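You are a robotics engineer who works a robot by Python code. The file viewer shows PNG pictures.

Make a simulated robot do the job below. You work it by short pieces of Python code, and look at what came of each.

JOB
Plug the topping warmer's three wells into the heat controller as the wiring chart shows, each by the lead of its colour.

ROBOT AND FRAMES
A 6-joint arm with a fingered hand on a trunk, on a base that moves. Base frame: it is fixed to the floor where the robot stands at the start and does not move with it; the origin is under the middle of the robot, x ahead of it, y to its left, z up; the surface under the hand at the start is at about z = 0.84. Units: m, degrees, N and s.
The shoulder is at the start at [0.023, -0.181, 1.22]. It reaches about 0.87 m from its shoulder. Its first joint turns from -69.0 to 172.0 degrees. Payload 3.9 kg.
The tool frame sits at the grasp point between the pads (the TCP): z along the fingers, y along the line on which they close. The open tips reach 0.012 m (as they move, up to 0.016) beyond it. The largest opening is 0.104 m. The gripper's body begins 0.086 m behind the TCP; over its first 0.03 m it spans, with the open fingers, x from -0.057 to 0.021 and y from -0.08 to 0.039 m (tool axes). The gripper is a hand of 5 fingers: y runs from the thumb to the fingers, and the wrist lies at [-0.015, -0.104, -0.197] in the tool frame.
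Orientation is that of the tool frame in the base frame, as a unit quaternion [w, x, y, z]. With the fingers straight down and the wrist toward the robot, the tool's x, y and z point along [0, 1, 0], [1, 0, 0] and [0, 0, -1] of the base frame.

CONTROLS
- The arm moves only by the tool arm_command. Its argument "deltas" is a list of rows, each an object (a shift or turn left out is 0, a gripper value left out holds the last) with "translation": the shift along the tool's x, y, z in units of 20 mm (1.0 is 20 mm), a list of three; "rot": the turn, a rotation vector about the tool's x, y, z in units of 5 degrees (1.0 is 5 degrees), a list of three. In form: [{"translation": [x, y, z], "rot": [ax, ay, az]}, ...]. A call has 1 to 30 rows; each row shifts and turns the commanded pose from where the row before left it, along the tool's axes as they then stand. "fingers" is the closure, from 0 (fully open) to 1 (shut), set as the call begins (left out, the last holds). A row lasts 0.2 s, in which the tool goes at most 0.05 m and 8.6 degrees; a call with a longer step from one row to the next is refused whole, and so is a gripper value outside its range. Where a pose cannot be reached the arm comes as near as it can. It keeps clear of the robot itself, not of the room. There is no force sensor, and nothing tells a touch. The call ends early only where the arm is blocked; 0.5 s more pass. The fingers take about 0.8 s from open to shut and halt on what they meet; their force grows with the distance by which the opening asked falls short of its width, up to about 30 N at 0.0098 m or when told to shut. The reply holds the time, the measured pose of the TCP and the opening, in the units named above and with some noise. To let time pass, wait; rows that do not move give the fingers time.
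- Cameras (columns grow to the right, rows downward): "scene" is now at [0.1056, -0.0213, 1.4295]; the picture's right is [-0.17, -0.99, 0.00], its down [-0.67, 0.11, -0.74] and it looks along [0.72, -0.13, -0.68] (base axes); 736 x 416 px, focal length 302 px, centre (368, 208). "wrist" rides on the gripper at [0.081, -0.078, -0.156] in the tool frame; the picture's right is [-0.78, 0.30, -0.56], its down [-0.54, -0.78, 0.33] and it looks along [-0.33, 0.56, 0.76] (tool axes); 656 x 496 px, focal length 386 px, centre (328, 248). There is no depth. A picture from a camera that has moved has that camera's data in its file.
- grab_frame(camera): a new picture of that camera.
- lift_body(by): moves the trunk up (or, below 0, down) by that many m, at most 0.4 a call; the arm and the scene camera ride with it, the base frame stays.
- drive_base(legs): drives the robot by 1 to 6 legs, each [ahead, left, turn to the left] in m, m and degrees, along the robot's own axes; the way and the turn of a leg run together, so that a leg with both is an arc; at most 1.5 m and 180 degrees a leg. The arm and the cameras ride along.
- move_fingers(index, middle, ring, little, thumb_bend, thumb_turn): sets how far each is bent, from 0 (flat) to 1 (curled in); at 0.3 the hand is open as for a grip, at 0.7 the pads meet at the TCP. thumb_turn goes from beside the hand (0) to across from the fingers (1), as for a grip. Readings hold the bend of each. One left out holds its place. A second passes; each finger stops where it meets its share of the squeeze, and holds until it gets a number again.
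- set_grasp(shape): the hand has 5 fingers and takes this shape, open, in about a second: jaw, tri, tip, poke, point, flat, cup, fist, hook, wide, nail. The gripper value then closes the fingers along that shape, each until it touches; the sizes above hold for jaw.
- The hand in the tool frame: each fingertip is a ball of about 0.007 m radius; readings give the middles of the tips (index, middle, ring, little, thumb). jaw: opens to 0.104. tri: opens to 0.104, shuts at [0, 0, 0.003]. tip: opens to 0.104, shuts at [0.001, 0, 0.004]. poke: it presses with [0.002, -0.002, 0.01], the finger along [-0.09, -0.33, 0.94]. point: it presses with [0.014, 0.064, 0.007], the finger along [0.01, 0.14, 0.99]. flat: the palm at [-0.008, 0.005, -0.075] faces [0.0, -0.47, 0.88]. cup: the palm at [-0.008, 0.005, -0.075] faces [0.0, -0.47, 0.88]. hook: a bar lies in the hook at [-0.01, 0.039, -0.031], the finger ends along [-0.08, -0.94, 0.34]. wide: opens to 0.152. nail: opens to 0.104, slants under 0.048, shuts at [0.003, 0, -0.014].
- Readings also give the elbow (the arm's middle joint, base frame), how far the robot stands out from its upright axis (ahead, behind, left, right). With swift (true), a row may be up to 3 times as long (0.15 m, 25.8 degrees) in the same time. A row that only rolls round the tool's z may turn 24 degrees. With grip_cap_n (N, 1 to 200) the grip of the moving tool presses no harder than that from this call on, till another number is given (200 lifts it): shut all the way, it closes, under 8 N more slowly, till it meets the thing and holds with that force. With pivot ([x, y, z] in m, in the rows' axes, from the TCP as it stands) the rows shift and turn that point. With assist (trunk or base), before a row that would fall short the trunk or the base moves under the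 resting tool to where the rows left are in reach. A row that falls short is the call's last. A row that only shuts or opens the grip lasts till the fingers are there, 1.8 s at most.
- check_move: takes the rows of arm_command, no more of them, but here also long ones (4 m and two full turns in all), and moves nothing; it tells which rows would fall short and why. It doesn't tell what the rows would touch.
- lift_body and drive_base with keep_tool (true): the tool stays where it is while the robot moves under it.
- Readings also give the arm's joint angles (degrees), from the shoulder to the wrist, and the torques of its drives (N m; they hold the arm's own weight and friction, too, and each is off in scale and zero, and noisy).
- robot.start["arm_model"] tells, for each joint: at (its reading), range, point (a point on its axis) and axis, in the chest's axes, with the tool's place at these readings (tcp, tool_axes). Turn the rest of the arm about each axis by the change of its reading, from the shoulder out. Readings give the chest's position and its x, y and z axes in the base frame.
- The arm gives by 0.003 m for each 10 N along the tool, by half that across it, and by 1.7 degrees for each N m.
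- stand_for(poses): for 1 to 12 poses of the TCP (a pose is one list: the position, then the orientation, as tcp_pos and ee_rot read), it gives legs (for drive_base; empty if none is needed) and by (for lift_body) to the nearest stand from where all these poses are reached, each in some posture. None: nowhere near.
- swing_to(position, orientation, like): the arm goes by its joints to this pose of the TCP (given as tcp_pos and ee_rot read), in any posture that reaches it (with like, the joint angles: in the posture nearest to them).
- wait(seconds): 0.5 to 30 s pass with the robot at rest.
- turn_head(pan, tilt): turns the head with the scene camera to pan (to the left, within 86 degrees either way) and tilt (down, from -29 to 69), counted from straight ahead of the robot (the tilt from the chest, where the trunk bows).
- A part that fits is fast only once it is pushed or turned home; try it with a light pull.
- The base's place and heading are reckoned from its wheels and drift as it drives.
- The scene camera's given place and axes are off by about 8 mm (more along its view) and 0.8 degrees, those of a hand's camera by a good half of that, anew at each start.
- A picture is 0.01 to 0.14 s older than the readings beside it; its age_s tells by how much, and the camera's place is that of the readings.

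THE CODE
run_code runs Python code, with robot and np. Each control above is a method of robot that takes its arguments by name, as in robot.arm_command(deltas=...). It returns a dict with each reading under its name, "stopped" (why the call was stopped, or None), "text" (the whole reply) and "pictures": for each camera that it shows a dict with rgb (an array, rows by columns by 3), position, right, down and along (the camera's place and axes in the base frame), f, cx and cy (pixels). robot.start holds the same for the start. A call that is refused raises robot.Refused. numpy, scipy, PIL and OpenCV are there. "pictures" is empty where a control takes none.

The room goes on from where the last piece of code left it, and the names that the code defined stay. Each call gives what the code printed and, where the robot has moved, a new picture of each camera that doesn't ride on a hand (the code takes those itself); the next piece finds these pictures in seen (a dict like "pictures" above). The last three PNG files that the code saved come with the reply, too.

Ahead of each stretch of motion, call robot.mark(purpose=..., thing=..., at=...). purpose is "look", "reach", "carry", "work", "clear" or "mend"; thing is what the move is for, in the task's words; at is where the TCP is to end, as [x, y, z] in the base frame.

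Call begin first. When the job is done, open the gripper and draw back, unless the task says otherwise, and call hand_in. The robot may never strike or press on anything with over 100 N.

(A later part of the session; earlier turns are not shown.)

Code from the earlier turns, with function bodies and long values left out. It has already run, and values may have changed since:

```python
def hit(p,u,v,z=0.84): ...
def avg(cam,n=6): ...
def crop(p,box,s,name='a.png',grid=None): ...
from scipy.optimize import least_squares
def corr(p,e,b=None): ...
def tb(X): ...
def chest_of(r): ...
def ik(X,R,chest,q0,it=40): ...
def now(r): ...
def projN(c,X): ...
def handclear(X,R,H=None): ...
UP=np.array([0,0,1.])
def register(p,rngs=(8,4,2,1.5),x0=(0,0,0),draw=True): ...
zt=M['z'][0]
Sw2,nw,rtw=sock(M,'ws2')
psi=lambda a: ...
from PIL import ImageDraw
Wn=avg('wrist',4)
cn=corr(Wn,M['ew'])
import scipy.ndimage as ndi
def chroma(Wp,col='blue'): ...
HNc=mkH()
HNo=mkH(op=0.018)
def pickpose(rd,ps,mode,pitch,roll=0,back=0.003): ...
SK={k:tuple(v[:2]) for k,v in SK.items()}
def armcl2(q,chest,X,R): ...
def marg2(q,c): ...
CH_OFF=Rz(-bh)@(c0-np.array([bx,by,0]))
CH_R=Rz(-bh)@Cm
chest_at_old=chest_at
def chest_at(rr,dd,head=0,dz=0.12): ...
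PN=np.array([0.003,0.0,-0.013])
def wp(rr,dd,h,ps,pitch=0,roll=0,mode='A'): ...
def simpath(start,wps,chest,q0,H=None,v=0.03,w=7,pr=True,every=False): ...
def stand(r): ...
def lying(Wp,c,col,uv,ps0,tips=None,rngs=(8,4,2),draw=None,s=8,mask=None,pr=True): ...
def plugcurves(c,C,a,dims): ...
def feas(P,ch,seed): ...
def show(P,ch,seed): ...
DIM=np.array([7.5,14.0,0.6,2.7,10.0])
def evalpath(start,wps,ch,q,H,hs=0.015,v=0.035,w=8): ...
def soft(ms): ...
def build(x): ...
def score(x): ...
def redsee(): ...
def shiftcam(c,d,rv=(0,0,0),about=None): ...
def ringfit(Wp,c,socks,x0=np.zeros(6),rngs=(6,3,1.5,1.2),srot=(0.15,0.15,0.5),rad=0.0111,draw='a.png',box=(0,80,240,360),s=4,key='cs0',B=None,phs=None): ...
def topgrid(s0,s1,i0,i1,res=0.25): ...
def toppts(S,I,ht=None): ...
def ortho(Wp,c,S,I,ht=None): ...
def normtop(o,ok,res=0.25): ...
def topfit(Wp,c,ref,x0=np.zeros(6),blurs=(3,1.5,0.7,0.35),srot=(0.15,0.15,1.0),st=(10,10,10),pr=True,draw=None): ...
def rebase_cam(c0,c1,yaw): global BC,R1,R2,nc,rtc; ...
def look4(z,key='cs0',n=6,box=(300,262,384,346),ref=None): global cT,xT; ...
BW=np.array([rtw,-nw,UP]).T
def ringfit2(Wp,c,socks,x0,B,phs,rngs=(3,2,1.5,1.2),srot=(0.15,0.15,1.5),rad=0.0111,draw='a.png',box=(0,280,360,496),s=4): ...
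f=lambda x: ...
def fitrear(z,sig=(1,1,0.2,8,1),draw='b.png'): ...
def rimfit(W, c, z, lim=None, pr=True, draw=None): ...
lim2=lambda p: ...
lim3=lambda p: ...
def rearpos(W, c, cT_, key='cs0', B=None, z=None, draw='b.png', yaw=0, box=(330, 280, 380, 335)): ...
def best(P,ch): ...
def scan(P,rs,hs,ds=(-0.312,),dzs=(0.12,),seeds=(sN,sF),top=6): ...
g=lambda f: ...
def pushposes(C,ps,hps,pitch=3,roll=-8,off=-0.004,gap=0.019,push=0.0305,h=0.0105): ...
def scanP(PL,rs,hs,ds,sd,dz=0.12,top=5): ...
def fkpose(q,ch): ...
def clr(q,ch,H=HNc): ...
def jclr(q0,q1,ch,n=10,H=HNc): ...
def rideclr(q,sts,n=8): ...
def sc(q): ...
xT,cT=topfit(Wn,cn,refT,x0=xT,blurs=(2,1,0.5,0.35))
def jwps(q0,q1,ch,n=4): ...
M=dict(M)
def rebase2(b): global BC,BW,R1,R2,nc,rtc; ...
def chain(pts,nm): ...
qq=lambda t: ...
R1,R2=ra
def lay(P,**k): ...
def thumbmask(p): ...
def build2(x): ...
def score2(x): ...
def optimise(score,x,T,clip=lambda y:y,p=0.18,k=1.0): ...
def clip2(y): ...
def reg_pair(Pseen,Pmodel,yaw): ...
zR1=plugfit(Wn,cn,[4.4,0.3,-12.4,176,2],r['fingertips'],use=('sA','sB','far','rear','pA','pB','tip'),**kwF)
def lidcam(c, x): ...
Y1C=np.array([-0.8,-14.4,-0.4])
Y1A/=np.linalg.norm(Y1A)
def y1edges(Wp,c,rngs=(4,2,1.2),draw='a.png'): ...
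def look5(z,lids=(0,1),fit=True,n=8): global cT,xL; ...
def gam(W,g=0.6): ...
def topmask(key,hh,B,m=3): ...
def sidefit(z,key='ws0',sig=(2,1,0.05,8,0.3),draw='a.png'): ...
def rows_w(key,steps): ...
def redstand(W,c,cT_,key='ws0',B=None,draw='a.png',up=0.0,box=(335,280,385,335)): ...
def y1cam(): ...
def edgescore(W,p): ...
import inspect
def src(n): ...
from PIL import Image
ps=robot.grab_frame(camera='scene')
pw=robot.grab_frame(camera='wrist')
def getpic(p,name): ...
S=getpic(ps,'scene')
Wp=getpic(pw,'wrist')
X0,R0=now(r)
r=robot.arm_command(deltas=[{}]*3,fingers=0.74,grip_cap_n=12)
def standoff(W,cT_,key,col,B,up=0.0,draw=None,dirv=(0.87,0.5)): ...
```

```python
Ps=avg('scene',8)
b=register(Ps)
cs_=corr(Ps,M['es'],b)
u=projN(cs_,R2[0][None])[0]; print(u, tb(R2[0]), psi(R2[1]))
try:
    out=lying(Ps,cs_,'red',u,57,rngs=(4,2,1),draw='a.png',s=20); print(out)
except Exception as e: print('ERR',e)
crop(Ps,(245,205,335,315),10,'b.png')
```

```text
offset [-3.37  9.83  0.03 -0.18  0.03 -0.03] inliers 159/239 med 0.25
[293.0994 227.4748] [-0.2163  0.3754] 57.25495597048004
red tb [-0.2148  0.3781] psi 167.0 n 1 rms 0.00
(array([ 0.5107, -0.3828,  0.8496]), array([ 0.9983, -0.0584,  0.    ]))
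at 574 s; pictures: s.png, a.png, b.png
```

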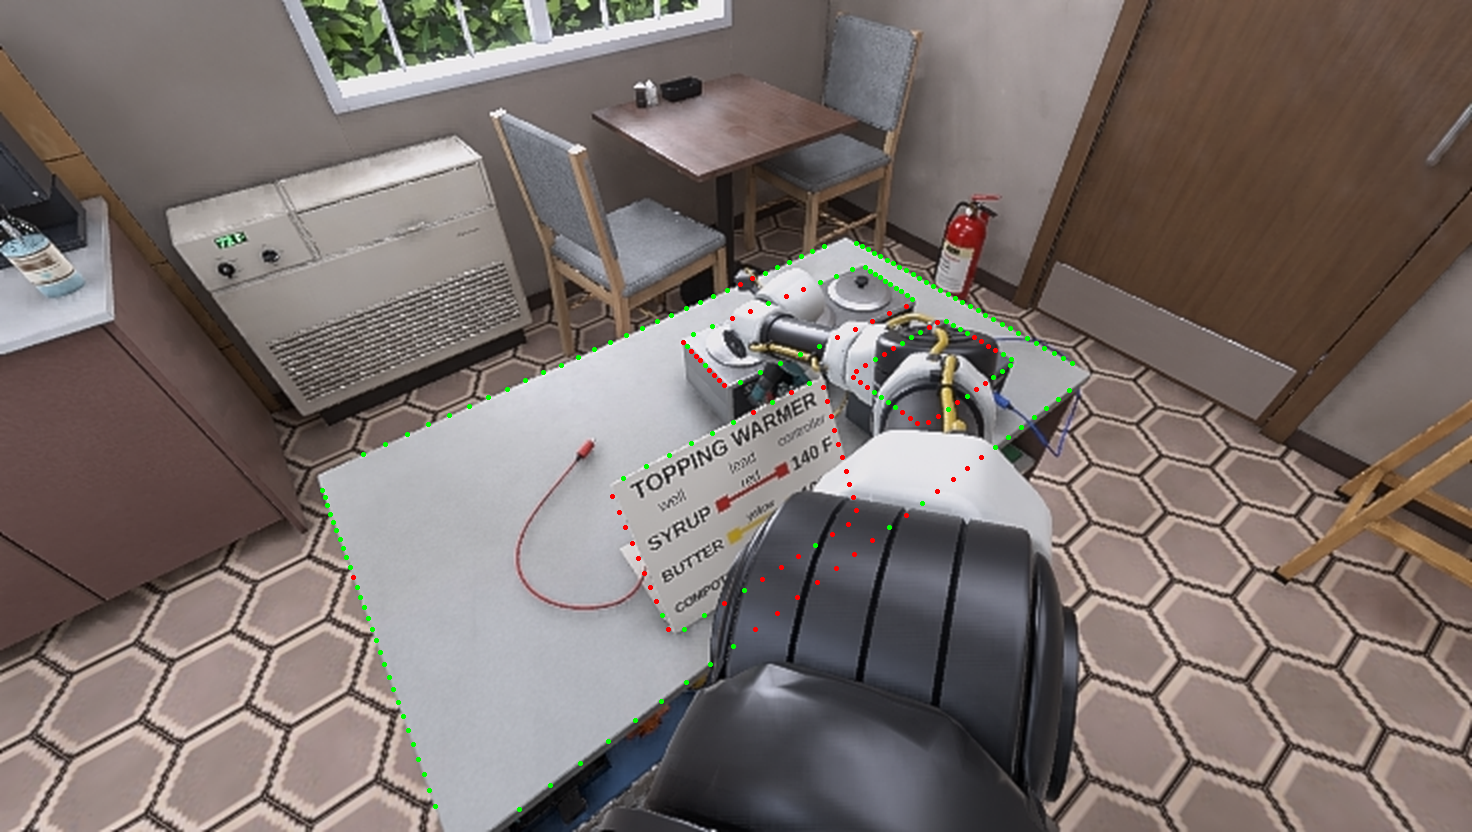

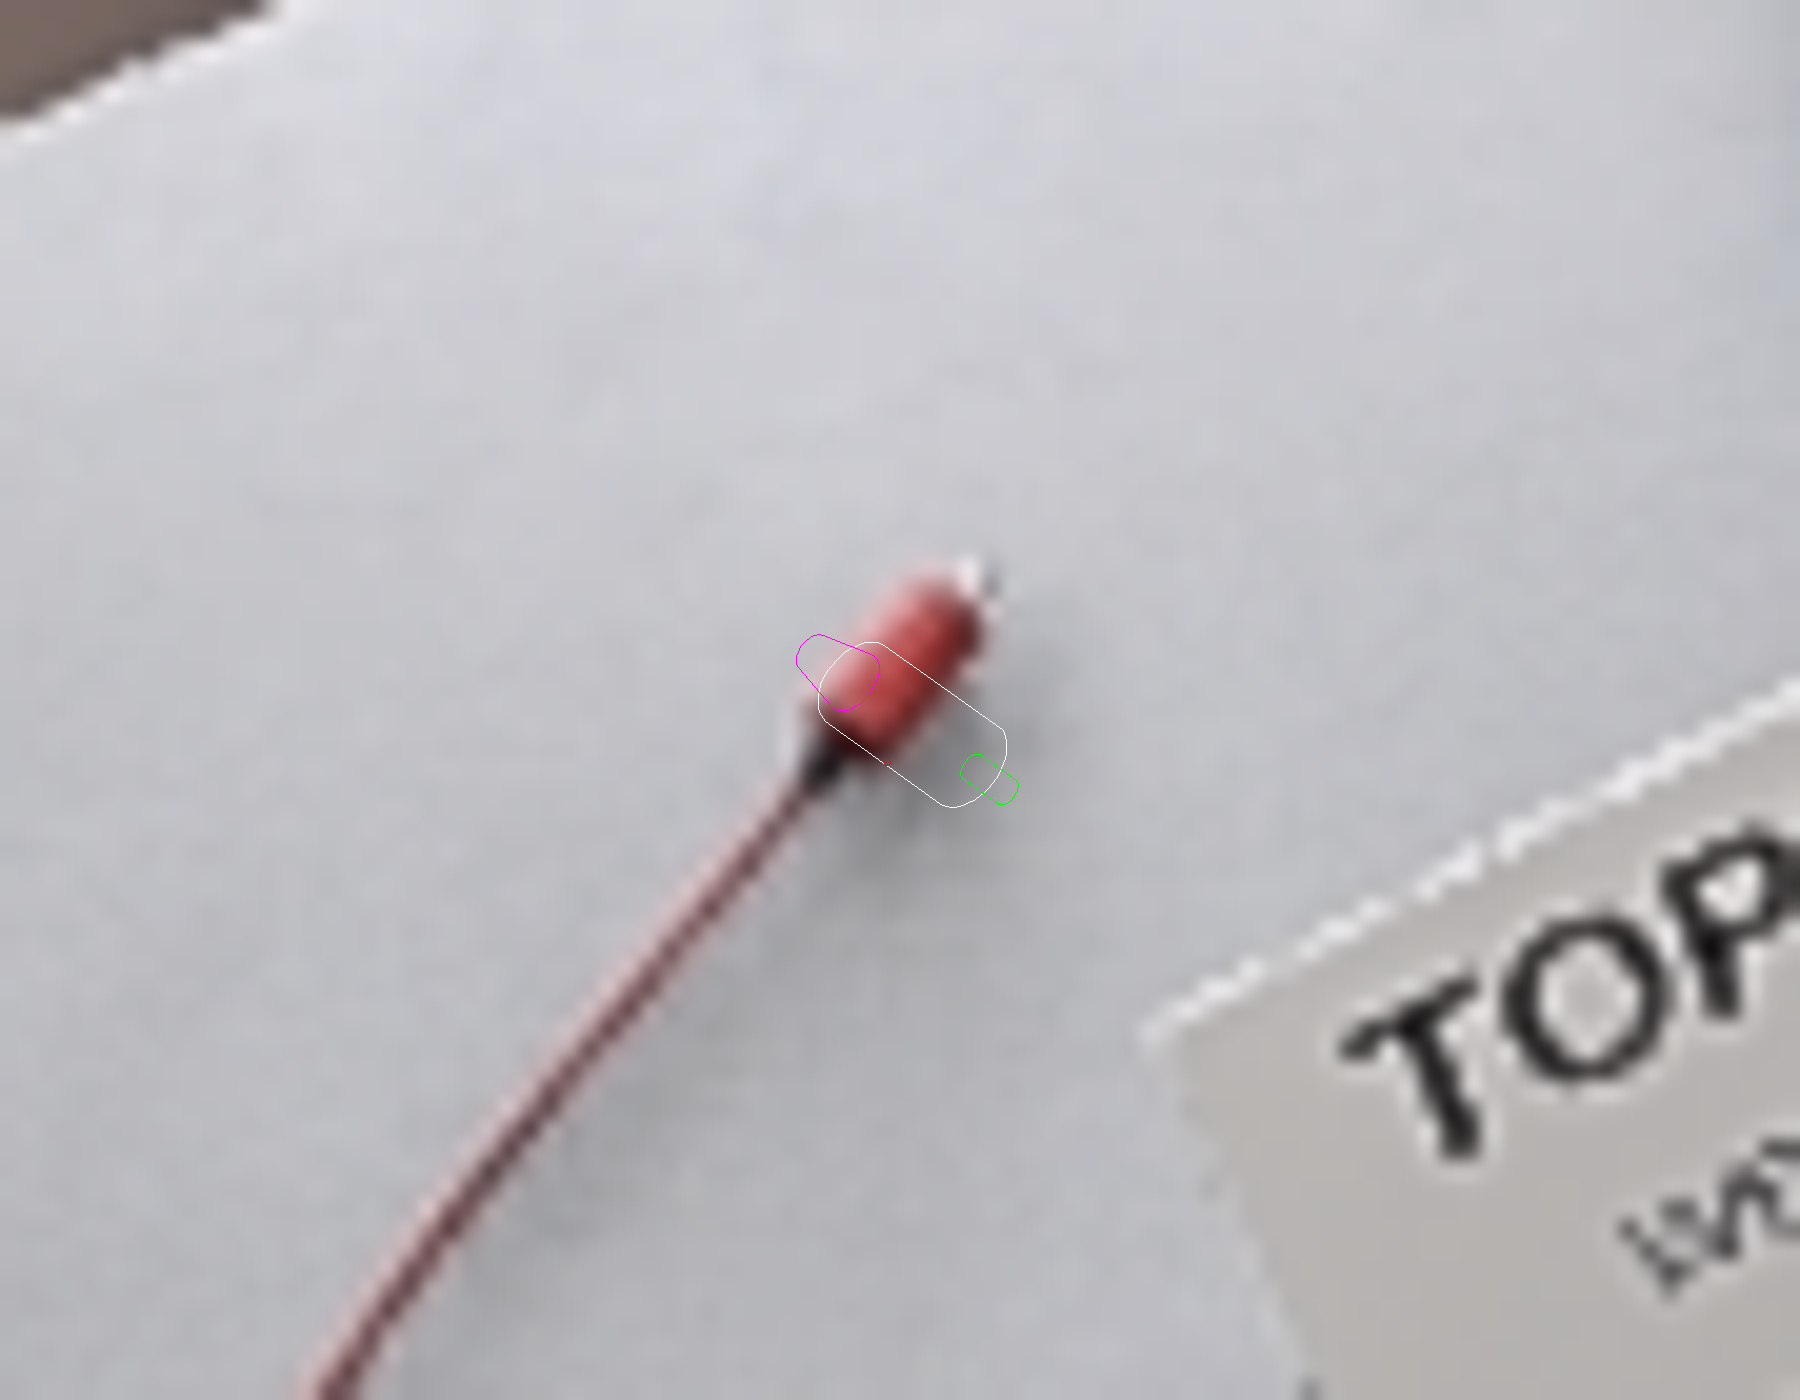

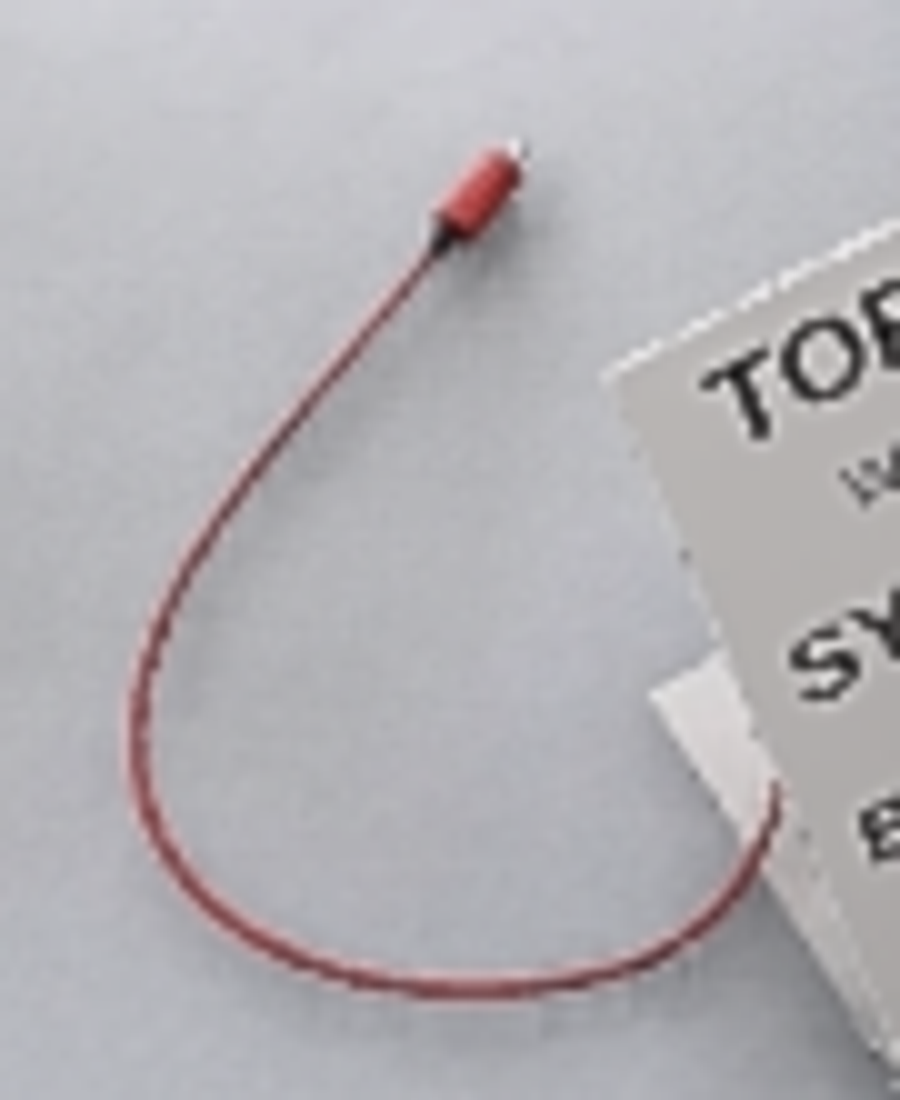

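```python
H_=lambda u,v,h:hit(cs_,245+u/10-0.5,205+v/10-0.5,0.840+h)
pin=H_(517,150,0.0075); col=H_(440,245,0.0075); bod=H_(478,196,0.0075)
print(tb(pin),tb(bod),tb(col),psi((pin-col)/np.linalg.norm(pin-col)),np.linalg.norm(pin-col))
for u,v in [(380,320),(280,435),(200,555),(150,665),(138,760),(160,850),(230,930),(340,978),(470,992),(600,975),(700,930),(760,865),(780,790)]:
    print(np.round(tb(H_(u,v,0.002)),3),end=' ')
print()
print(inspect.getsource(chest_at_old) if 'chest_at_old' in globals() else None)
print(CH_OFF,CH_R,PN)
```

```text
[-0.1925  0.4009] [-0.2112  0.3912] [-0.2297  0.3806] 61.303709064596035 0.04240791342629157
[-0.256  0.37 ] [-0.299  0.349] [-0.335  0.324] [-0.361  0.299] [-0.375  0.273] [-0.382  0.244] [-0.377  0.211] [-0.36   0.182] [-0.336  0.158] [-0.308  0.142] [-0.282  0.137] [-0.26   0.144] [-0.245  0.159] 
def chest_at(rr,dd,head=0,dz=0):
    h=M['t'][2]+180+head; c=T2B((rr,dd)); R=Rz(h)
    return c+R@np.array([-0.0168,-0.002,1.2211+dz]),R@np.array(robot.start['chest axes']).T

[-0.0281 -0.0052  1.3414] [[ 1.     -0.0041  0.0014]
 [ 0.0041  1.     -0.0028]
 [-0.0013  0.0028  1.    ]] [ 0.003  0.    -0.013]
at 574 s; pictures: none, as the robot has not moved
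```

```python
import time
rd2=(-0.212,0.386); q_=np.array(r['joint angles'],float)
print('now',show(now(r),chest_of(r),q_), 'model chest',show(now(r),chest_at(*stand(r)),q_))
t0=time.time()
for dz in (0.12,0.06,0.0):
  for hps in (60,52):
    PL=[((hps,p_,ro),[pickpose(rd2,hps,'A',p_,ro)]) for p_ in (7.5,) for ro in (-4,)]
    print('dz',dz,'hps',hps)
    L=scanP(PL,np.arange(-0.62,-0.3,0.04),range(20,100,10),(-0.312,),[-20,50,0,35,60,-60,150],dz=dz,top=3)
print(time.time()-t0)
```

```text
now ([-7, 64, 0, 54, 63, -63, 93], 0.035) model chest ([-9, 65, 0, 55, 65, -62, 94], 0.036)
dz 0.12 hps 60
dz 0.12 hps 52
   (0.49, np.float64(-0.42), -0.312, 80, (52, 7.5, -4), [([-18, 61, 0, 28, 75, -85, 164], 0.095)])
   (-0.46, np.float64(-0.38), -0.312, 80, (52, 7.5, -4), [([-20, 63, 0, 37, 76, -88, 172], 0.093)])
   (-1.16, np.float64(-0.38), -0.312, 90, (52, 7.5, -4), [([-16, 59, 0, 10, 78, -83, 156], 0.107)])
dz 0.06 hps 60
   (0.17, np.float64(-0.46), -0.312, 80, (60, 7.5, -4), [([-41, 72, 0, 35, 104, -84, 167], 0.114)])
   (0.17, np.float64(-0.42), -0.312, 60, (60, 7.5, -4), [([27, 54, 0, 30, 35, -105, 166], 0.012)])
   (-0.41, np.float64(-0.46), -0.312, 70, (60, 7.5, -4), [([-15, 69, 0, 39, 77, -94, 171], 0.07)])
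dz 0.06 hps 52
   (1.28, np.float64(-0.5), -0.312, 60, (52, 7.5, -4), [([11, 61, 0, 35, 46, -99, 158], 0.034)])
   (0.83, np.float64(-0.5), -0.312, 80, (52, 7.5, -4), [([-51, 72, 0, 38, 108, -76, 159], 0.114)])
   (0.55, np.float64(-0.46), -0.312, 60, (52, 7.5, -4), [([11, 59, 0, 42, 46, -103, 164], 0.018)])
dz 0.0 hps 60
   (0.87, np.float64(-0.54), -0.312, 60, (60, 7.5, -4), [([4, 70, 0, 36, 59, -103, 161], 0.026)])
   (-0.16, np.float64(-0.54), -0.312, 70, (60, 7.5, -4), [([-48, 82, 0, 38, 110, -84, 161], 0.114)])
   (-0.16, np.float64(-0.5), -0.312, 50, (60, 7.5, -4), [([47, 51, 0, 20, 14, -106, 153], 0.029)])
dz 0.0 hps 52
   (0.56, np.float64(-0.58), -0.312, 60, (52, 7.5, -4), [([-13, 74, 0, 40, 71, -94, 155], 0.056)])
   (0.51, np.float64(-0.54), -0.312, 50, (52, 7.5, -4), [([32, 56, 0, 33, 24, -106, 148], 0.017)])
   (0.17, np.float64(-0.54), -0.312, 60, (52, 7.5, -4), [([-21, 78, 0, 51, 80, -94, 165], 0.061)])
4.1649463176727295
at 574 s; pictures: none, as the robot has not moved
```

```python
def dmax(rr_,m=0.315):
    e=-0.557-rr_
    return -m if e<=0 else -np.sqrt(max(m*m-e*e,0))
t0=time.time(); res=[]
for dz in (0.12,0.06,0.0):
  for hps in (60,54):
    P=pickpose(rd2,hps,'A',7.5,-4); L=[]
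    for rr_ in np.arange(-0.86,-0.40,0.02):
        for hd in range(-10,100,5):
            f=feas(P,chest_at(rr_,dmax(rr_),hd,dz),[-10,60,0,35,60,-80,150])
            if f: L.append((g(f),round(rr_,2),round(dmax(rr_),3),hd,f[1].tolist(),f[2][:2]))
    L.sort(key=lambda k:-k[0]); print('dz',dz,'hps',hps); res.append((dz,hps,L))
    seen_r=set()
    for l in L:
        k=round(l[1]/0.06)
        if k not in seen_r and l[0]>0.3: seen_r.add(k); print('   ',l)
print(time.time()-t0)
```

```text
dz 0.12 hps 60
dz 0.12 hps 54
dz 0.06 hps 60
    (1.32, np.float64(-0.86), np.float64(-0.086), 35, [-10, 66, 0, 35, 57, -82, 140], (0.114, 'table'))
    (0.4, np.float64(-0.46), -0.315, 65, [15, 61, 0, 26, 48, -100, 163], (0.04, 'chart'))
dz 0.06 hps 54
    (1.57, np.float64(-0.86), np.float64(-0.086), 30, [-4, 64, 0, 42, 47, -84, 138], (0.114, 'table'))
    (1.05, np.float64(-0.5), -0.315, 65, [0, 65, 0, 33, 58, -95, 160], (0.053, 'chart'))
    (0.33, np.float64(-0.42), -0.315, 55, [38, 48, 0, 25, 19, -103, 158], (0.017, 'chart'))
dz 0.0 hps 60
    (1.51, np.float64(-0.86), np.float64(-0.086), 20, [29, 56, 0, 37, 19, -98, 131], (0.114, 'table'))
    (0.61, np.float64(-0.54), -0.315, 60, [14, 67, 0, 28, 48, -103, 156], (0.034, 'chart'))
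dz 0.0 hps 54
    (1.74, np.float64(-0.86), np.float64(-0.086), 20, [19, 59, 0, 47, 26, -98, 131], (0.112, 'chart'))
    (0.78, np.float64(-0.56), np.float64(-0.315), 60, [-5, 72, 0, 39, 65, -98, 157], (0.04, 'chart'))
    (0.53, np.float64(-0.58), np.float64(-0.314), 60, [6, 69, 0, 27, 53, -97, 149], (0.057, 'chart'))
36.57336091995239
at 574 s; pictures: none, as the robot has not moved
```

```python
t0=time.time()
for pt in (15,22,30):
 for dz in (0.12,0.06):
  for hps in (60,):
    P=pickpose(rd2,hps,'A',pt,-4); L=[]
    for rr_ in np.arange(-0.66,-0.36,0.02):
        for hd in range(10,100,5):
            f=feas(P,chest_at(rr_,dmax(rr_),hd,dz),[-10,60,0,35,60,-80,150])
            if f: L.append((g(f),round(rr_,2),round(dmax(rr_),3),hd,f[1].tolist(),f[2][:2]))
    L.sort(key=lambda k:-k[0]); print('pitch',pt,'dz',dz,'hps',hps,handclear(*P,HNc))
    for l in L[:4]: print('   ',l)
print(time.time()-t0)
```

```text
pitch 15 dz 0.12 hps 60 {'camera': ('table', 152), 'flange': ('table', 94), 'index': ('table', -2), 'little': ('table', 24), 'middle': ('table', 18), 'palm': ('table', 51), 'ring': ('table', 18), 'thumb': ('table', -1)}
pitch 15 dz 0.06 hps 60 {'camera': ('table', 152), 'flange': ('table', 94), 'index': ('table', -2), 'little': ('table', 24), 'middle': ('table', 18), 'palm': ('table', 51), 'ring': ('table', 18), 'thumb': ('table', -1)}
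    (0.15, np.float64(-0.52), -0.315, 65, [9, 62, 0, 24, 47, -93, 164], (0.068, 'chart'))
    (0.02, np.float64(-0.48), -0.315, 60, [20, 57, 0, 30, 35, -100, 168], (0.03, 'chart'))
    (0.0, np.float64(-0.42), -0.315, 55, [40, 46, 0, 22, 14, -102, 168], (0.024, 'chart'))
    (-0.12, np.float64(-0.4), -0.315, 55, [42, 44, 0, 22, 13, -102, 169], (0.019, 'chart'))
pitch 22 dz 0.12 hps 60 {'camera': ('table', 156), 'flange': ('table', 87), 'index': ('table', -1), 'little': ('table', 18), 'middle': ('table', 16), 'palm': ('table', 43), 'ring': ('table', 13), 'thumb': ('table', -1)}
pitch 22 dz 0.06 hps 60 {'camera': ('table', 156), 'flange': ('table', 87), 'index': ('table', -1), 'little': ('table', 18), 'middle': ('table', 16), 'palm': ('table', 43), 'ring': ('table', 13), 'thumb': ('table', -1)}
    (0.1, np.float64(-0.54), -0.315, 60, [18, 57, 0, 23, 30, -92, 167], (0.07, 'chart'))
    (0.05, np.float64(-0.56), np.float64(-0.315), 75, [-22, 65, 0, 23, 73, -82, 168], (0.1, 'table'))
    (-0.05, np.float64(-0.5), -0.315, 55, [31, 50, 0, 24, 16, -97, 168], (0.05, 'chart'))
    (-0.07, np.float64(-0.56), np.float64(-0.315), 65, [5, 62, 0, 21, 44, -88, 166], (0.091, 'chart'))
pitch 30 dz 0.12 hps 60 {'camera': ('table', 157), 'flange': ('table', 77), 'index': ('table', -1), 'little': ('table', 10), 'middle': ('table', 13), 'palm': ('table', 32), 'ring': ('table', 8), 'thumb': ('table', -1)}
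pitch 30 dz 0.06 hps 60 {'camera': ('table', 157), 'flange': ('table', 77), 'index': ('table', -1), 'little': ('table', 10), 'middle': ('table', 13), 'palm': ('table', 32), 'ring': ('table', 8), 'thumb': ('table', -1)}
    (-0.4, np.float64(-0.6), np.float64(-0.312), 65, [0, 61, 0, 21, 41, -83, 171], (0.089, 'table'))
    (-0.42, np.float64(-0.58), np.float64(-0.314), 60, [18, 57, 0, 18, 24, -86, 170], (0.089, 'table'))
    (-0.5, np.float64(-0.52), -0.315, 95, [-45, 55, 0, 17, 93, -73, 172], (0.089, 'table'))
    (-0.6, np.float64(-0.56), np.float64(-0.315), 85, [-33, 60, 0, 16, 80, -75, 171], (0.089, 'table'))
22.838501453399658
at 574 s; pictures: none, as the robot has not moved
```

```python
am=robot.start['arm_model']
print(am if len(str(am))<2500 else str(am)[:2500])
t0=time.time()
for pt,ro in ((0,-4),(4,-4),(4,-8),(7.5,-8)):
 for dz in (0.12,0.09,0.06):
  for hps in (57,):
    P=pickpose(rd2,hps,'A',pt,ro); L=[]
    for rr_ in np.arange(-0.56,-0.34,0.02):
        for hd in range(45,100,5):
            f=feas(P,chest_at(rr_,-0.313,hd,dz),[-10,60,0,35,60,-80,150])
            if f: L.append((g(f),round(rr_,2),hd,f[1].tolist(),f[2][:2]))
    L.sort(key=lambda k:-k[0]); print('pitch',pt,'roll',ro,'dz',dz,'hps',hps)
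    for l in L[:2]: print('   ',l)
print(time.time()-t0)
```

```text
{'at': [36.23, 68.51, 0.0, 120.46, 69.45, -97.71, 28.31], 'range': [[-66.0, 170.0], [-23.0, 147.0], [0.0, 0.0], [2.0, 144.0], [-164.0, 164.0], [-115.0, 115.0], [-172.0, 172.0]], 'point': [[0.039, -0.1069, 0.0015], [0.039, -0.1766, 0.0017], [0.0605, -0.2691, -0.0272], [0.1348, -0.4848, -0.0772], [0.2093, -0.4628, -0.0119], [0.3524, -0.4194, 0.1428], [0.3876, -0.4196, 0.1005]], 'axis': [[-0.0002, -1.0, 0.0038], [-0.8062, -0.0021, -0.5917], [0.0, 0.0, 0.0], [-0.5506, -0.3634, 0.7515], [0.5851, 0.4741, 0.6579], [0.3643, -0.8785, 0.3091], [0.6394, -0.0054, -0.7688]], 'slides': [False, False, False, False, False, False, False], 'tcp': [0.4662, -0.4057, -0.0494], 'tool_axes': [[0.0003, 1.0, -0.0067], [0.9988, 0.0, 0.048], [0.048, -0.0067, -0.9988]]}
pitch 0 roll -4 dz 0.12 hps 57
pitch 0 roll -4 dz 0.09 hps 57
    (0.38, np.float64(-0.36), 80, [-8, 65, 0, 26, 79, -94, 163], (0.078, 'chart'))
    (0.3, np.float64(-0.34), 75, [7, 62, 0, 28, 63, -99, 166], (0.058, 'chart'))
pitch 0 roll -4 dz 0.06 hps 57
    (0.7, np.float64(-0.4), 65, [19, 60, 0, 30, 49, -105, 161], (0.024, 'chart'))
    (0.59, np.float64(-0.42), 70, [-3, 67, 0, 34, 71, -100, 163], (0.054, 'chart'))
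pitch 4 roll -4 dz 0.12 hps 57
pitch 4 roll -4 dz 0.09 hps 57
    (0.23, np.float64(-0.38), 70, [11, 59, 0, 29, 54, -100, 166], (0.047, 'chart'))
    (0.15, np.float64(-0.4), 75, [-7, 65, 0, 32, 73, -94, 167], (0.073, 'chart'))
pitch 4 roll -4 dz 0.06 hps 57
    (0.67, np.float64(-0.46), 65, [11, 62, 0, 29, 52, -100, 159], (0.039, 'chart'))
    (0.58, np.float64(-0.46), 75, [-28, 71, 0, 35, 92, -89, 163], (0.096, 'chart'))
pitch 4 roll -8 dz 0.12 hps 57
    (0.21, np.float64(-0.4), 75, [-6, 61, 0, 29, 69, -89, 166], (0.085, 'chart'))
    (0.19, np.float64(-0.36), 70, [15, 55, 0, 25, 48, -94, 167], (0.064, 'chart'))
pitch 4 roll -8 dz 0.09 hps 57
    (0.66, np.float64(-0.46), 75, [-24, 68, 0, 33, 89, -84, 163], (0.102, 'chart'))
    (0.6, np.float64(-0.42), 60, [25, 54, 0, 28, 38, -98, 161], (0.037, 'chart'))
pitch 4 roll -8 dz 0.06 hps 57
    (0.77, np.float64(-0.5), 65, [-9, 68, 0, 37, 73, -92, 162], (0.067, 'chart'))
    (0.77, np.float64(-0.48), 60, [10, 62, 0, 37, 53, -99, 162], (0.033, 'chart'))
pitch 7.5 roll -8 dz 0.12 hps 57
    (0.28, np.float64(-0.44), 75, [-11, 61, 0, 27, 70, -85, 166], (0.09, 'chart'))
    (0.11, np.float64(-0.42), 70, [4, 58, 0, 28, 55, -90, 167], (0.071, 'chart'))
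pitch 7.5 roll -8 dz 0.09 hps 57
    (0.7, np.float64(-0.46), 60, [19, 56, 0, 30, 41, -96, 162], (0.044, 'chart'))
    (0.47, np.float64(-0.48), 65, [1, 62, 0, 33, 59, -92, 164], (0.063, 'chart'))
pitch 7.5 roll -8 dz 0.06 hps 57
    (0.97, np.float64(-0.52), 60, [7, 63, 0, 34, 53, -95, 160], (0.048, 'chart'))
    (0.75, np.float64(-0.5), 55, [25, 56, 0, 29, 34, -99, 158], (0.033, 'chart'))
18.391292810440063
at 574 s; pictures: none, as the robot has not moved
```

```python
Xc,Rc=now(r); q_=np.array(r['joint angles'],float); ch0=chest_of(r)
print('pinch now',tb(Xc+Rc@PN),(Xc+Rc@PN)[2]-zt,psi(Rc[:,0]))
Pl=(Xc-0.026*Rc[:,2]+nw*0.003,Rc)
WA=[Pl,wp(0.005,0.233,.068,9,1,-23),wp(-0.06,0.25,.073,17,1,-18),wp(-0.125,0.298,.076,22,2,-17)]
(Pa,qa)=simpath((Xc,Rc),WA,ch0,q_,H=HNo,every=True,v=0.025)
for st in [(-0.52,-0.313,60)]:
    for dz in (0.12,0.06):
        print(dz,show(Pa,chest_at(*st,dz),qa))
```

```text
pinch now [0.0519 0.2634] 0.03858468280379146 2.695402800120736
0 [0.046 0.262] 0.027 [ -7  64   0  54  63 -63  93] (0.035, 'chart', 'bracket') (2, 'index', 'warmer') 0.0
1 [0.052 0.26 ] 0.037 [-10  66   0  55  66 -63  94] (0.044, 'chart', 'bracket') (4, 'index', 'warmer') 0.0
2 [0.058 0.256] 0.05 [-16  71   0  59  72 -60  96] (0.053, 'chart', 'j7') (8, 'index', 'warmer') 0.0
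3 [0.045 0.248] 0.053 [-23  74   0  66  73 -61 106] (0.048, 'chart', 'j7') (18, 'index', 'warmer') 0.0
4 [0.018 0.237] 0.055 [-33  80   0  75  75 -59 119] (0.044, 'chart', 'j7') (28, 'palm', 'chart') 0.0
5 [-0.006  0.23 ] 0.056 [-37  83   0  81  74 -60 128] (0.042, 'chart', 'j7') (24, 'palm', 'chart') 0.0
6 [-0.028  0.233] 0.058 [-28  76   0  84  65 -71 133] (0.045, 'chart', 'j7') (26, 'palm', 'chart') 0.0
7 [-0.051  0.242] 0.06 [-15  67   0  84  54 -84 133] (0.052, 'chart', 'bracket') (34, 'palm', 'chart') 0.0
8 [-0.071  0.252] 0.061 [ -6  60   0  83  46 -92 133] (0.049, 'chart', 'bracket') (34, 'index', 'warmer') 0.0
9 [-0.091  0.263] 0.062 [  0  55   0  80  40 -97 132] (0.049, 'chart', 'bracket') (32, 'index', 'warmer') 0.0
10 [-0.109  0.277] 0.063 [   7   50    0   77   33 -101  130] (0.045, 'chart', 'fore') (38, 'index', 'warmer') 0.0
11 [-0.123  0.29 ] 0.063 [  13   46    0   73   28 -102  129] (0.041, 'chart', 'fore') (49, 'index', 'warmer') 0.0
12 [-0.13   0.297] 0.063 [  16   44    0   71   25 -103  128] (0.04, 'chart', 'fore') (55, 'index', 'warmer') 0.0
n 13 err 0.0 arm (0.035, 'chart', 'bracket', 0) hand (2, 'index', 'warmer', 0) 
 qmin [ -37.   44.    0.   54.   25. -103.   93.] qmax [ 16.  83.   0.  84.  75. -59. 133.] dq 13.0 end [  16.   44.    0.   71.   25. -103.  128.]
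0.12 x125
0.06 x121
at 574 s; pictures: none, as the robot has not moved
```

```python
def chest_l(rr,dd,hd,dz):
    c=chest_at(rr,dd,hd,0.12); 
    if dz>=0.119: return c
    c2=chest_at(rr,dd,hd,0.06); t=(0.12-dz)/0.06
    return c[0]*(1-t)+c2[0]*t,(c[1] if t<0.5 else c2[1])
def keepm(P,q,sts,n=5):
    ms=[]; Q=[]
    for a,b in zip(sts[:-1],sts[1:]):
        for t in np.linspace(0,1,n):
            c=chest_l(*(np.array(a)*(1-t)+np.array(b)*t)); q,e,_=ik(*P,c,q,30); ms.append(min(marg2(q,armcl2(q,c,*P)[0]),3)-max(0,e-0.5)/3); Q.append(q)
            if e>5: return np.array(ms),np.array(Q)
    return np.array(ms),np.array(Q)
st0=(-0.467,-0.316,30.4,0.12); st1=(-0.52,-0.313,60,0.12); st2=(-0.52,-0.313,60,0.06)
t0=time.time(); L=[]
for rr_ in (-0.24,-0.18,-0.12):
  for dd in (0.27,0.31,0.35):
    for h in (0.06,0.10,0.14):
      for ps_ in (20,35,50):
        for ro in (-5,-20):
            P=wp(rr_,dd,h,ps_,5,ro); f=feas(P,chest_l(*st0),[0,55,0,60,45,-95,135])
            if f is None or f[0]<0: continue
            ms,Q=keepm(P,f[1],[st0,st1,st2],n=4); L.append((round(ms.min(),2),rr_,dd,h,ps_,ro,Q[0].round().astype(int).tolist(),Q[min(3,len(Q)-1)].round().astype(int).tolist(),Q[-1].round().astype(int).tolist()))
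L.sort(key=lambda k:-k[0]); [print(l) for l in L[:14]]; print(time.time()-t0)
```

```text
(np.float64(-2.35), -0.12, 0.31, 0.06, 50, -5, [43, 33, 0, 29, 1, -100, 143], [-66, 87, 0, 60, 113, -63, 161], [-66, 87, 0, 60, 113, -63, 161])
(np.float64(-2.52), -0.12, 0.35, 0.06, 20, -20, [29, 40, 0, 50, 17, -90, 119], [-56, 89, 0, 68, 96, -48, 143], [-56, 89, 0, 68, 96, -48, 143])
(np.float64(-3.46), -0.18, 0.35, 0.06, 20, -20, [29, 35, 0, 55, 13, -95, 124], [-58, 95, 0, 77, 95, -47, 154], [-58, 95, 0, 77, 95, -47, 154])
(np.float64(-3.64), -0.18, 0.35, 0.14, 50, -5, [58, 29, 0, 22, -7, -106, 143], [35, 45, 0, 47, 15, -115, 148], [35, 45, 0, 47, 15, -115, 148])
(np.float64(-3.87), -0.12, 0.31, 0.06, 50, -20, [23, 42, 0, 60, 26, -102, 152], [-47, 84, 0, 71, 93, -60, 172], [-47, 84, 0, 71, 93, -60, 172])
(np.float64(-4.05), -0.24, 0.31, 0.06, 50, -5, [43, 23, 0, 37, -2, -109, 152], [-3, 58, 0, 71, 53, -109, 172], [-3, 58, 0, 71, 53, -109, 172])
(np.float64(-4.24), -0.12, 0.35, 0.1, 50, -20, [38, 40, 0, 45, 17, -101, 145], [-53, 94, 0, 62, 111, -61, 160], [-53, 94, 0, 62, 111, -61, 160])
(np.float64(-4.53), -0.12, 0.35, 0.1, 20, -5, [35, 35, 0, 46, -2, -98, 117], [-53, 93, 0, 73, 86, -65, 153], [-53, 93, 0, 73, 86, -65, 153])
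(np.float64(-4.9), -0.12, 0.27, 0.06, 35, -20, [4, 49, 0, 80, 36, -100, 150], [-55, 97, 0, 88, 88, -51, 172], [-55, 97, 0, 88, 88, -51, 172])
(np.float64(-5.13), -0.18, 0.35, 0.1, 50, -20, [37, 35, 0, 51, 14, -106, 150], [-42, 90, 0, 72, 98, -68, 172], [-42, 90, 0, 72, 98, -68, 172])
(np.float64(-5.99), -0.12, 0.31, 0.1, 20, -20, [12, 49, 0, 76, 32, -100, 131], [-29, 80, 0, 84, 70, -74, 151], [-29, 80, 0, 84, 70, -74, 151])
(np.float64(-6.04), -0.24, 0.31, 0.06, 35, -5, [35, 22, 0, 50, -6, -109, 140], [-38, 75, 0, 81, 74, -82, 172], [-38, 75, 0, 81, 74, -82, 172])
(np.float64(-6.09), -0.24, 0.35, 0.1, 35, -20, [35, 29, 0, 59, 9, -107, 140], [-45, 95, 0, 83, 93, -62, 172], [-45, 95, 0, 83, 93, -62, 172])
(np.float64(-6.63), -0.12, 0.35, 0.1, 35, -20, [32, 41, 0, 52, 18, -100, 133], [-47, 89, 0, 63, 100, -62, 150], [-47, 89, 0, 63, 100, -62, 150])
2.3879165649414062
at 574 s; pictures: none, as the robot has not moved
```

```python
def desc(q,ch):
    X,R=fkpose(q,ch); p=X+R@PN
    return np.round(tb(p),3).tolist(),round(p[2]-zt,3),round(psi(R[:,0]/np.linalg.norm(R[:2,0])),0),clr(q,ch,HNo)
ql=ik(*Pl,ch0,q_,60)[0]
for st in [(-0.52,-0.313,60),(-0.48,-0.313,60)]:
    Ph=pickpose(rd2,56,'A',7.5,-6); Ph=(Ph[0]+UP*0.035,Ph[1]); c2=chest_at(*st,0.06)
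    q2,e,_=ik(*Ph,c2,[7,63,0,34,53,-95,160],60); print(st,'hover',q2.round(),e,'pick',show(pickpose(rd2,56,'A',7.5,-6),c2,q2))
    for t in np.linspace(0,1,6):
        q=ql*(1-t)+q2*t; print(round(t,1),q.round().astype(int),desc(q,ch0),'|',desc(q,chest_at(*st,0.12)))
```

```text
(-0.52, -0.313, 60) hover [ -6.  70.   0.  45.  66. -98. 166.] 0.041079582851980524 pick ([21, 60, 0, 21, 39, -94, 153], 0.064)
0.0 [-16  71   0  59  72 -60  96] ([0.064, 0.257], np.float64(0.061), np.float64(3.0), (0.007, 'index', 'warmer')) | ([-0.347, 0.449], np.float64(0.062), np.float64(-27.0), (0.043, 'index', 'table'))
0.2 [-14  71   0  56  71 -68 110] ([0.084, 0.242], np.float64(0.066), np.float64(20.0), (0.015, 'thumb', 'warmer')) | ([-0.321, 0.446], np.float64(0.067), np.float64(-10.0), (0.049, 'index', 'table'))
0.4 [-12  70   0  53  70 -75 124] ([0.103, 0.223], np.float64(0.073), np.float64(37.0), (-0.006, 'index', 'ctrl')) | ([-0.295, 0.439], np.float64(0.074), np.float64(7.0), (0.058, 'index', 'table'))
0.6 [-10  70   0  51  68 -83 138] ([0.12, 0.2], np.float64(0.081), np.float64(54.0), (-0.01, 'index', 'ctrl')) | ([-0.269, 0.428], np.float64(0.082), np.float64(24.0), (0.068, 'index', 'table'))
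0.8 [ -8  70   0  48  67 -91 152] ([0.134, 0.174], np.float64(0.092), np.float64(71.0), (-0.009, 'index', 'ctrl')) | ([-0.244, 0.412], np.float64(0.093), np.float64(41.0), (0.081, 'index', 'table'))
1.0 [ -6  70   0  45  66 -98 166] ([0.144, 0.146], np.float64(0.106), np.float64(87.0), (0.004, 'index', 'ctrl')) | ([-0.222, 0.392], np.float64(0.107), np.float64(57.0), (0.097, 'index', 'table'))
(-0.48, -0.313, 60) hover [  -4.   69.    0.   52.   66. -101.  172.] 0.0006645649993593823 pick ([10, 61, 0, 38, 49, -100, 164], 0.028)
0.0 [-16  71   0  59  72 -60  96] ([0.064, 0.257], np.float64(0.061), np.float64(3.0), (0.007, 'index', 'warmer')) | ([-0.307, 0.449], np.float64(0.062), np.float64(-27.0), (0.043, 'index', 'table'))
0.2 [-14  70   0  57  71 -69 111] ([0.074, 0.245], np.float64(0.066), np.float64(20.0), (0.013, 'thumb', 'warmer')) | ([-0.291, 0.444], np.float64(0.067), np.float64(-10.0), (0.048, 'index', 'table'))
0.4 [-11  70   0  56  69 -77 126] ([0.085, 0.229], np.float64(0.072), np.float64(37.0), (0.012, 'index', 'ctrl')) | ([-0.274, 0.436], np.float64(0.073), np.float64(7.0), (0.057, 'index', 'table'))
0.6 [ -9  70   0  54  68 -85 142] ([0.095, 0.211], np.float64(0.081), np.float64(54.0), (0.012, 'index', 'ctrl')) | ([-0.256, 0.424], np.float64(0.082), np.float64(24.0), (0.068, 'index', 'table'))
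0.8 [ -6  70   0  53  67 -93 157] ([0.104, 0.189], np.float64(0.093), np.float64(71.0), (0.02, 'palm', 'chart')) | ([-0.238, 0.41], np.float64(0.094), np.float64(41.0), (0.081, 'index', 'table'))
1.0 [  -4   69    0   52   66 -101  172] ([0.11, 0.166], np.float64(0.108), np.float64(87.0), (0.007, 'palm', 'chart')) | ([-0.222, 0.392], np.float64(0.109), np.float64(57.0), (0.099, 'index', 'table'))
at 574 s; pictures: none, as the robot has not moved
```

```python
t0=time.time(); L=[]
def m_pick(st,dz,hps=55,ro=-6,pt=7.5,rd=rd2):
    c=chest_l(*st,dz) if dz>=0.06 else chest_at(*st,dz)
    P=pickpose(rd,hps,'A',pt,ro); f=feas(P,c,[7,63,0,34,53,-95,160])
    return f
for dz in (0.09,0.06,0.03,0.0):
    L=[]
    for rr_ in np.arange(-0.58,-0.42,0.01):
        for hd in range(50,76,2):
            f=m_pick((rr_,-0.314,hd),dz)
            if f: L.append((g(f),round(rr_,2),hd,f[1].tolist(),f[2][:2]))
    L.sort(key=lambda k:-k[0]); print('dz',dz); [print('   ',l) for l in L[:5]]
print(time.time()-t0)
```

```text
dz 0.09
    (0.78, np.float64(-0.47), 66, [6, 61, 0, 30, 53, -93, 162], (0.058, 'chart'))
    (0.69, np.float64(-0.48), 68, [0, 62, 0, 29, 59, -91, 161], (0.069, 'chart'))
    (0.66, np.float64(-0.46), 64, [13, 58, 0, 29, 46, -95, 161], (0.05, 'chart'))
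    (0.65, np.float64(-0.48), 70, [-8, 64, 0, 32, 68, -89, 163], (0.078, 'chart'))
    (0.64, np.float64(-0.44), 62, [20, 55, 0, 28, 39, -97, 162], (0.04, 'chart'))
dz 0.06
    (1.05, np.float64(-0.52), 64, [-2, 66, 0, 33, 61, -93, 159], (0.061, 'chart'))
    (1.05, np.float64(-0.5), 60, [11, 61, 0, 34, 47, -98, 160], (0.037, 'chart'))
    (1.05, np.float64(-0.49), 58, [19, 58, 0, 32, 40, -100, 159], (0.029, 'chart'))
    (1.02, np.float64(-0.51), 62, [4, 64, 0, 34, 55, -95, 160], (0.048, 'chart'))
    (0.93, np.float64(-0.52), 66, [-10, 68, 0, 35, 70, -90, 161], (0.071, 'chart'))
dz 0.03
    (1.3, np.float64(-0.54), 58, [9, 65, 0, 35, 50, -99, 157], (0.034, 'chart'))
    (1.24, np.float64(-0.53), 56, [17, 62, 0, 34, 42, -101, 156], (0.025, 'chart'))
    (1.22, np.float64(-0.55), 60, [2, 67, 0, 34, 57, -96, 156], (0.047, 'chart'))
    (1.09, np.float64(-0.53), 58, [7, 65, 0, 39, 52, -100, 159], (0.027, 'chart'))
    (1.05, np.float64(-0.54), 60, [-1, 68, 0, 38, 60, -97, 160], (0.042, 'chart'))
dz 0.0
    (1.26, np.float64(-0.57), 56, [11, 67, 0, 35, 49, -101, 153], (0.031, 'chart'))
    (1.02, np.float64(-0.58), 58, [4, 70, 0, 33, 56, -98, 153], (0.044, 'chart'))
    (1.0, np.float64(-0.56), 56, [8, 68, 0, 39, 52, -102, 156], (0.022, 'chart'))
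    (0.99, np.float64(-0.56), 54, [19, 64, 0, 34, 40, -103, 152], (0.023, 'chart'))
    (0.87, np.float64(-0.57), 58, [-1, 71, 0, 39, 62, -98, 157], (0.037, 'chart'))
7.263022184371948
at 574 s; pictures: none, as the robot has not moved
```

```python
stA=(-0.467,-0.316,30.4); stP=(-0.505,-0.315,61)
cP=chest_at(*stP,0.12); cPl=chest_at(*stP,0.06)
Pk=pickpose(rd2,55,'A',7.5,-6); Phov=pickpose((rd2[0],rd2[1]+0.003),47,'A',7.5,-6); Phov=(Phov[0]+UP*0.035,Phov[1])
q2=ik(*Phov,cPl,[7,63,0,34,53,-95,160],60)[0]; print('hover',q2.round(),desc(q2,cP))
chs=[chest_at(*(np.array(stA)*(1-t)+np.array(stP)*t)) for t in np.linspace(0,1,13)]
def mq(q,ch,hs=0.02):
    X,R=fkpose(q,ch); c=armcl2(q,ch,X,R)[0]; h=min(v[1] for v in handclear(X,R,HNo).values())
    return min(marg2(q,c),h/1000/hs,2.5)
IDX_=[0,1,3,4,5,6]
def unq(x):
    a=np.zeros(7); b=np.zeros(7); a[IDX_]=x[:6]; b[IDX_]=x[6:]; return a,b
def score(x):
    a,b=unq(x); ms=[mq(ql*(1-t)+a*t,ch0,0.008+0.01*t) for t in (0.35,0.7,1)]+[mq(a*(1-t)+b*t,ch0) for t in (0.25,0.5,0.75,1)]+[mq(b,c) for c in chs[:9]]+[mq(b*(1-t)+q2*t,cP) for t in (0,0.33,0.66)]
    ln=np.linalg.norm(a-ql)+np.linalg.norm(b-a)+np.linalg.norm(q2-b)
    return round(soft(np.array(ms))-0.006*ln,3),round(min(ms),2),round(ln)
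sg_=np.ones(12)*4
x=np.r_[(ql*0.8+q2*0.2)[IDX_],np.array([8,68,0,58,62,-85,135.])[IDX_]]
x=optimise(score,x,45,p=0.3)
a,b=unq(x)
for q in (ql,a,(a+b)/2,b): print(q.round().astype(int),desc(q,ch0))
for c in chs: print('  ride',desc(b,c))
```

```text
hover [-22.  77.   0.  56.  78. -90. 167.] ([-0.222, 0.395], np.float64(0.107), np.float64(48.0), (0.097, 'index', 'table'))
start (np.float64(-0.095), -0.15, 105)
1356 (np.float64(1.053), np.float64(1.01), 115)
[-16  71   0  59  72 -60  96] ([0.064, 0.257], np.float64(0.061), np.float64(3.0), (0.007, 'index', 'warmer'))
[ -4  61   0  81  68 -88 128] ([-0.14, 0.251], np.float64(0.063), np.float64(17.0), (0.037, 'index', 'table'))
[  0  59   0  80  67 -88 131] ([-0.159, 0.268], np.float64(0.07), np.float64(20.0), (0.042, 'index', 'table'))
[  4  57   0  79  67 -89 134] ([-0.179, 0.286], np.float64(0.079), np.float64(23.0), (0.049, 'index', 'table'))
  ride ([-0.182, 0.289], np.float64(0.079), np.float64(23.0), (0.05, 'index', 'table'))
  ride ([-0.213, 0.301], np.float64(0.079), np.float64(20.0), (0.05, 'index', 'table'))
  ride ([-0.244, 0.312], np.float64(0.079), np.float64(18.0), (0.05, 'index', 'table'))
  ride ([-0.275, 0.322], np.float64(0.079), np.float64(15.0), (0.05, 'index', 'table'))
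  ride ([-0.307, 0.33], np.float64(0.079), np.float64(13.0), (0.05, 'index', 'table'))
  ride ([-0.339, 0.337], np.float64(0.079), np.float64(10.0), (0.05, 'index', 'table'))
  ride ([-0.371, 0.343], np.float64(0.079), np.float64(7.0), (0.05, 'index', 'table'))
  ride ([-0.404, 0.348], np.float64(0.079), np.float64(5.0), (0.05, 'index', 'table'))
  ride ([-0.436, 0.351], np.float64(0.079), np.float64(2.0), (0.05, 'index', 'table'))
  ride ([-0.469, 0.353], np.float64(0.079), np.float64(-0.0), (0.05, 'index', 'table'))
  ride ([-0.502, 0.354], np.float64(0.079), np.float64(-3.0), (0.05, 'index', 'table'))
  ride ([-0.535, 0.353], np.float64(0.079), np.float64(-5.0), (0.05, 'index', 'table'))
  ride ([-0.568, 0.351], np.float64(0.079), np.float64(-8.0), (0.05, 'index', 'table'))
at 574 s; pictures: none, as the robot has not moved
```

```python
Phov=(Pk[0]+UP*0.008,Pk[1]); q2=ik(*Phov,cPl,[7,63,0,34,53,-95,160],60)[0]; print('hover',q2.round(),desc(q2,cP))
Xq=lambda q,c:fkpose(q,c)[0]
def score(x):
    a,b=unq(x); ms=[mq(ql*(1-t)+a*t,ch0,0.008+0.008*t) for t in (0.35,0.7,1)]+[mq(a*(1-t)+b*t,ch0,0.018) for t in (0.25,0.5,0.75,1)]+[mq(b,c) for c in chs[:7]]+[mq(b*(1-t)+q2*t,cP) for t in (0,0.5)]
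    ln=np.linalg.norm(a-ql)+np.linalg.norm(b-a)+np.linalg.norm(q2-b)
    lc=np.linalg.norm(Xq(a,ch0)-Pl[0])+np.linalg.norm(Xq(b,ch0)-Xq(a,ch0))+np.linalg.norm(Xq(b,cP)-Xq(q2,cP))
    return round(soft(np.minimum(ms,1.5))-0.004*ln-1.5*lc,3),round(min(ms),2),round(ln),round(lc,3)
best=[]
for b0 in ([8,68,0,52,62,-85,135.],[5,70,0,58,68,-92,150.]):
    x=np.r_[(ql*0.75+np.array(b0)*0.25)[IDX_],np.array(b0)[IDX_]]; sg_=np.ones(12)*2.5
    x=optimise(score,x,40,p=0.3); a,b=unq(x); best.append(x)
    for q in (a,(a+b)/2,b): print(q.round().astype(int),desc(q,ch0))
    for c in chs[1:5]+chs[-1:]: print('  ride',desc(b,c))
```

```text
hover [  4.  64.   0.  38.  55. -98. 162.] ([-0.223, 0.393], np.float64(0.08), np.float64(56.0), (0.07, 'index', 'table'))
start (np.float64(-0.625), -0.39, 88, np.float64(0.265))
1321 (np.float64(0.598), np.float64(1.04), 98, np.float64(0.18))
[ -7  68   0  57  60 -78 103] ([0.068, 0.238], np.float64(0.073), np.float64(10.0), (0.023, 'thumb', 'warmer'))
[ -2  67   0  55  55 -89 120] ([0.085, 0.228], np.float64(0.098), np.float64(31.0), (0.023, 'index', 'ctrl'))
[   4   67    0   52   50 -101  138] ([0.099, 0.212], np.float64(0.126), np.float64(52.0), (0.034, 'palm', 'chart'))
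  ride ([0.068, 0.241], np.float64(0.127), np.float64(50.0), (0.032, 'thumb', 'warmer'))
  ride ([0.04, 0.264], np.float64(0.127), np.float64(47.0), (0.032, 'thumb', 'warmer'))
  ride ([0.01, 0.287], np.float64(0.127), np.float64(45.0), (0.026, 'index', 'warmer'))
  ride ([-0.02, 0.308], np.float64(0.127), np.float64(42.0), (0.025, 'index', 'warmer'))
  ride ([-0.292, 0.429], np.float64(0.127), np.float64(22.0), (0.116, 'elbow', 'chart'))
start (np.float64(-0.391), -0.19, 94, np.float64(0.274))
1458 (np.float64(0.662), np.float64(1.1), 95, np.float64(0.24))
[-11  66   0  60  65 -74 105] ([0.038, 0.231], np.float64(0.043), np.float64(11.0), (0.024, 'index', 'table'))
[ -5  65   0  60  64 -86 119] ([0.022, 0.222], np.float64(0.053), np.float64(26.0), (0.027, 'thumb', 'warmer'))
[  0  63   0  60  64 -98 133] ([0.006, 0.212], np.float64(0.068), np.float64(42.0), (0.025, 'palm', 'chart'))
  ride ([-0.025, 0.236], np.float64(0.069), np.float64(39.0), (0.028, 'thumb', 'warmer'))
  ride ([-0.053, 0.255], np.float64(0.069), np.float64(36.0), (0.038, 'index', 'warmer'))
  ride ([-0.082, 0.273], np.float64(0.069), np.float64(34.0), (0.028, 'index', 'warmer'))
  ride ([-0.112, 0.29], np.float64(0.069), np.float64(31.0), (0.043, 'index', 'warmer'))
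  ride ([-0.372, 0.381], np.float64(0.069), np.float64(11.0), (0.054, 'index', 'table'))
at 574 s; pictures: none, as the robot has not moved
```

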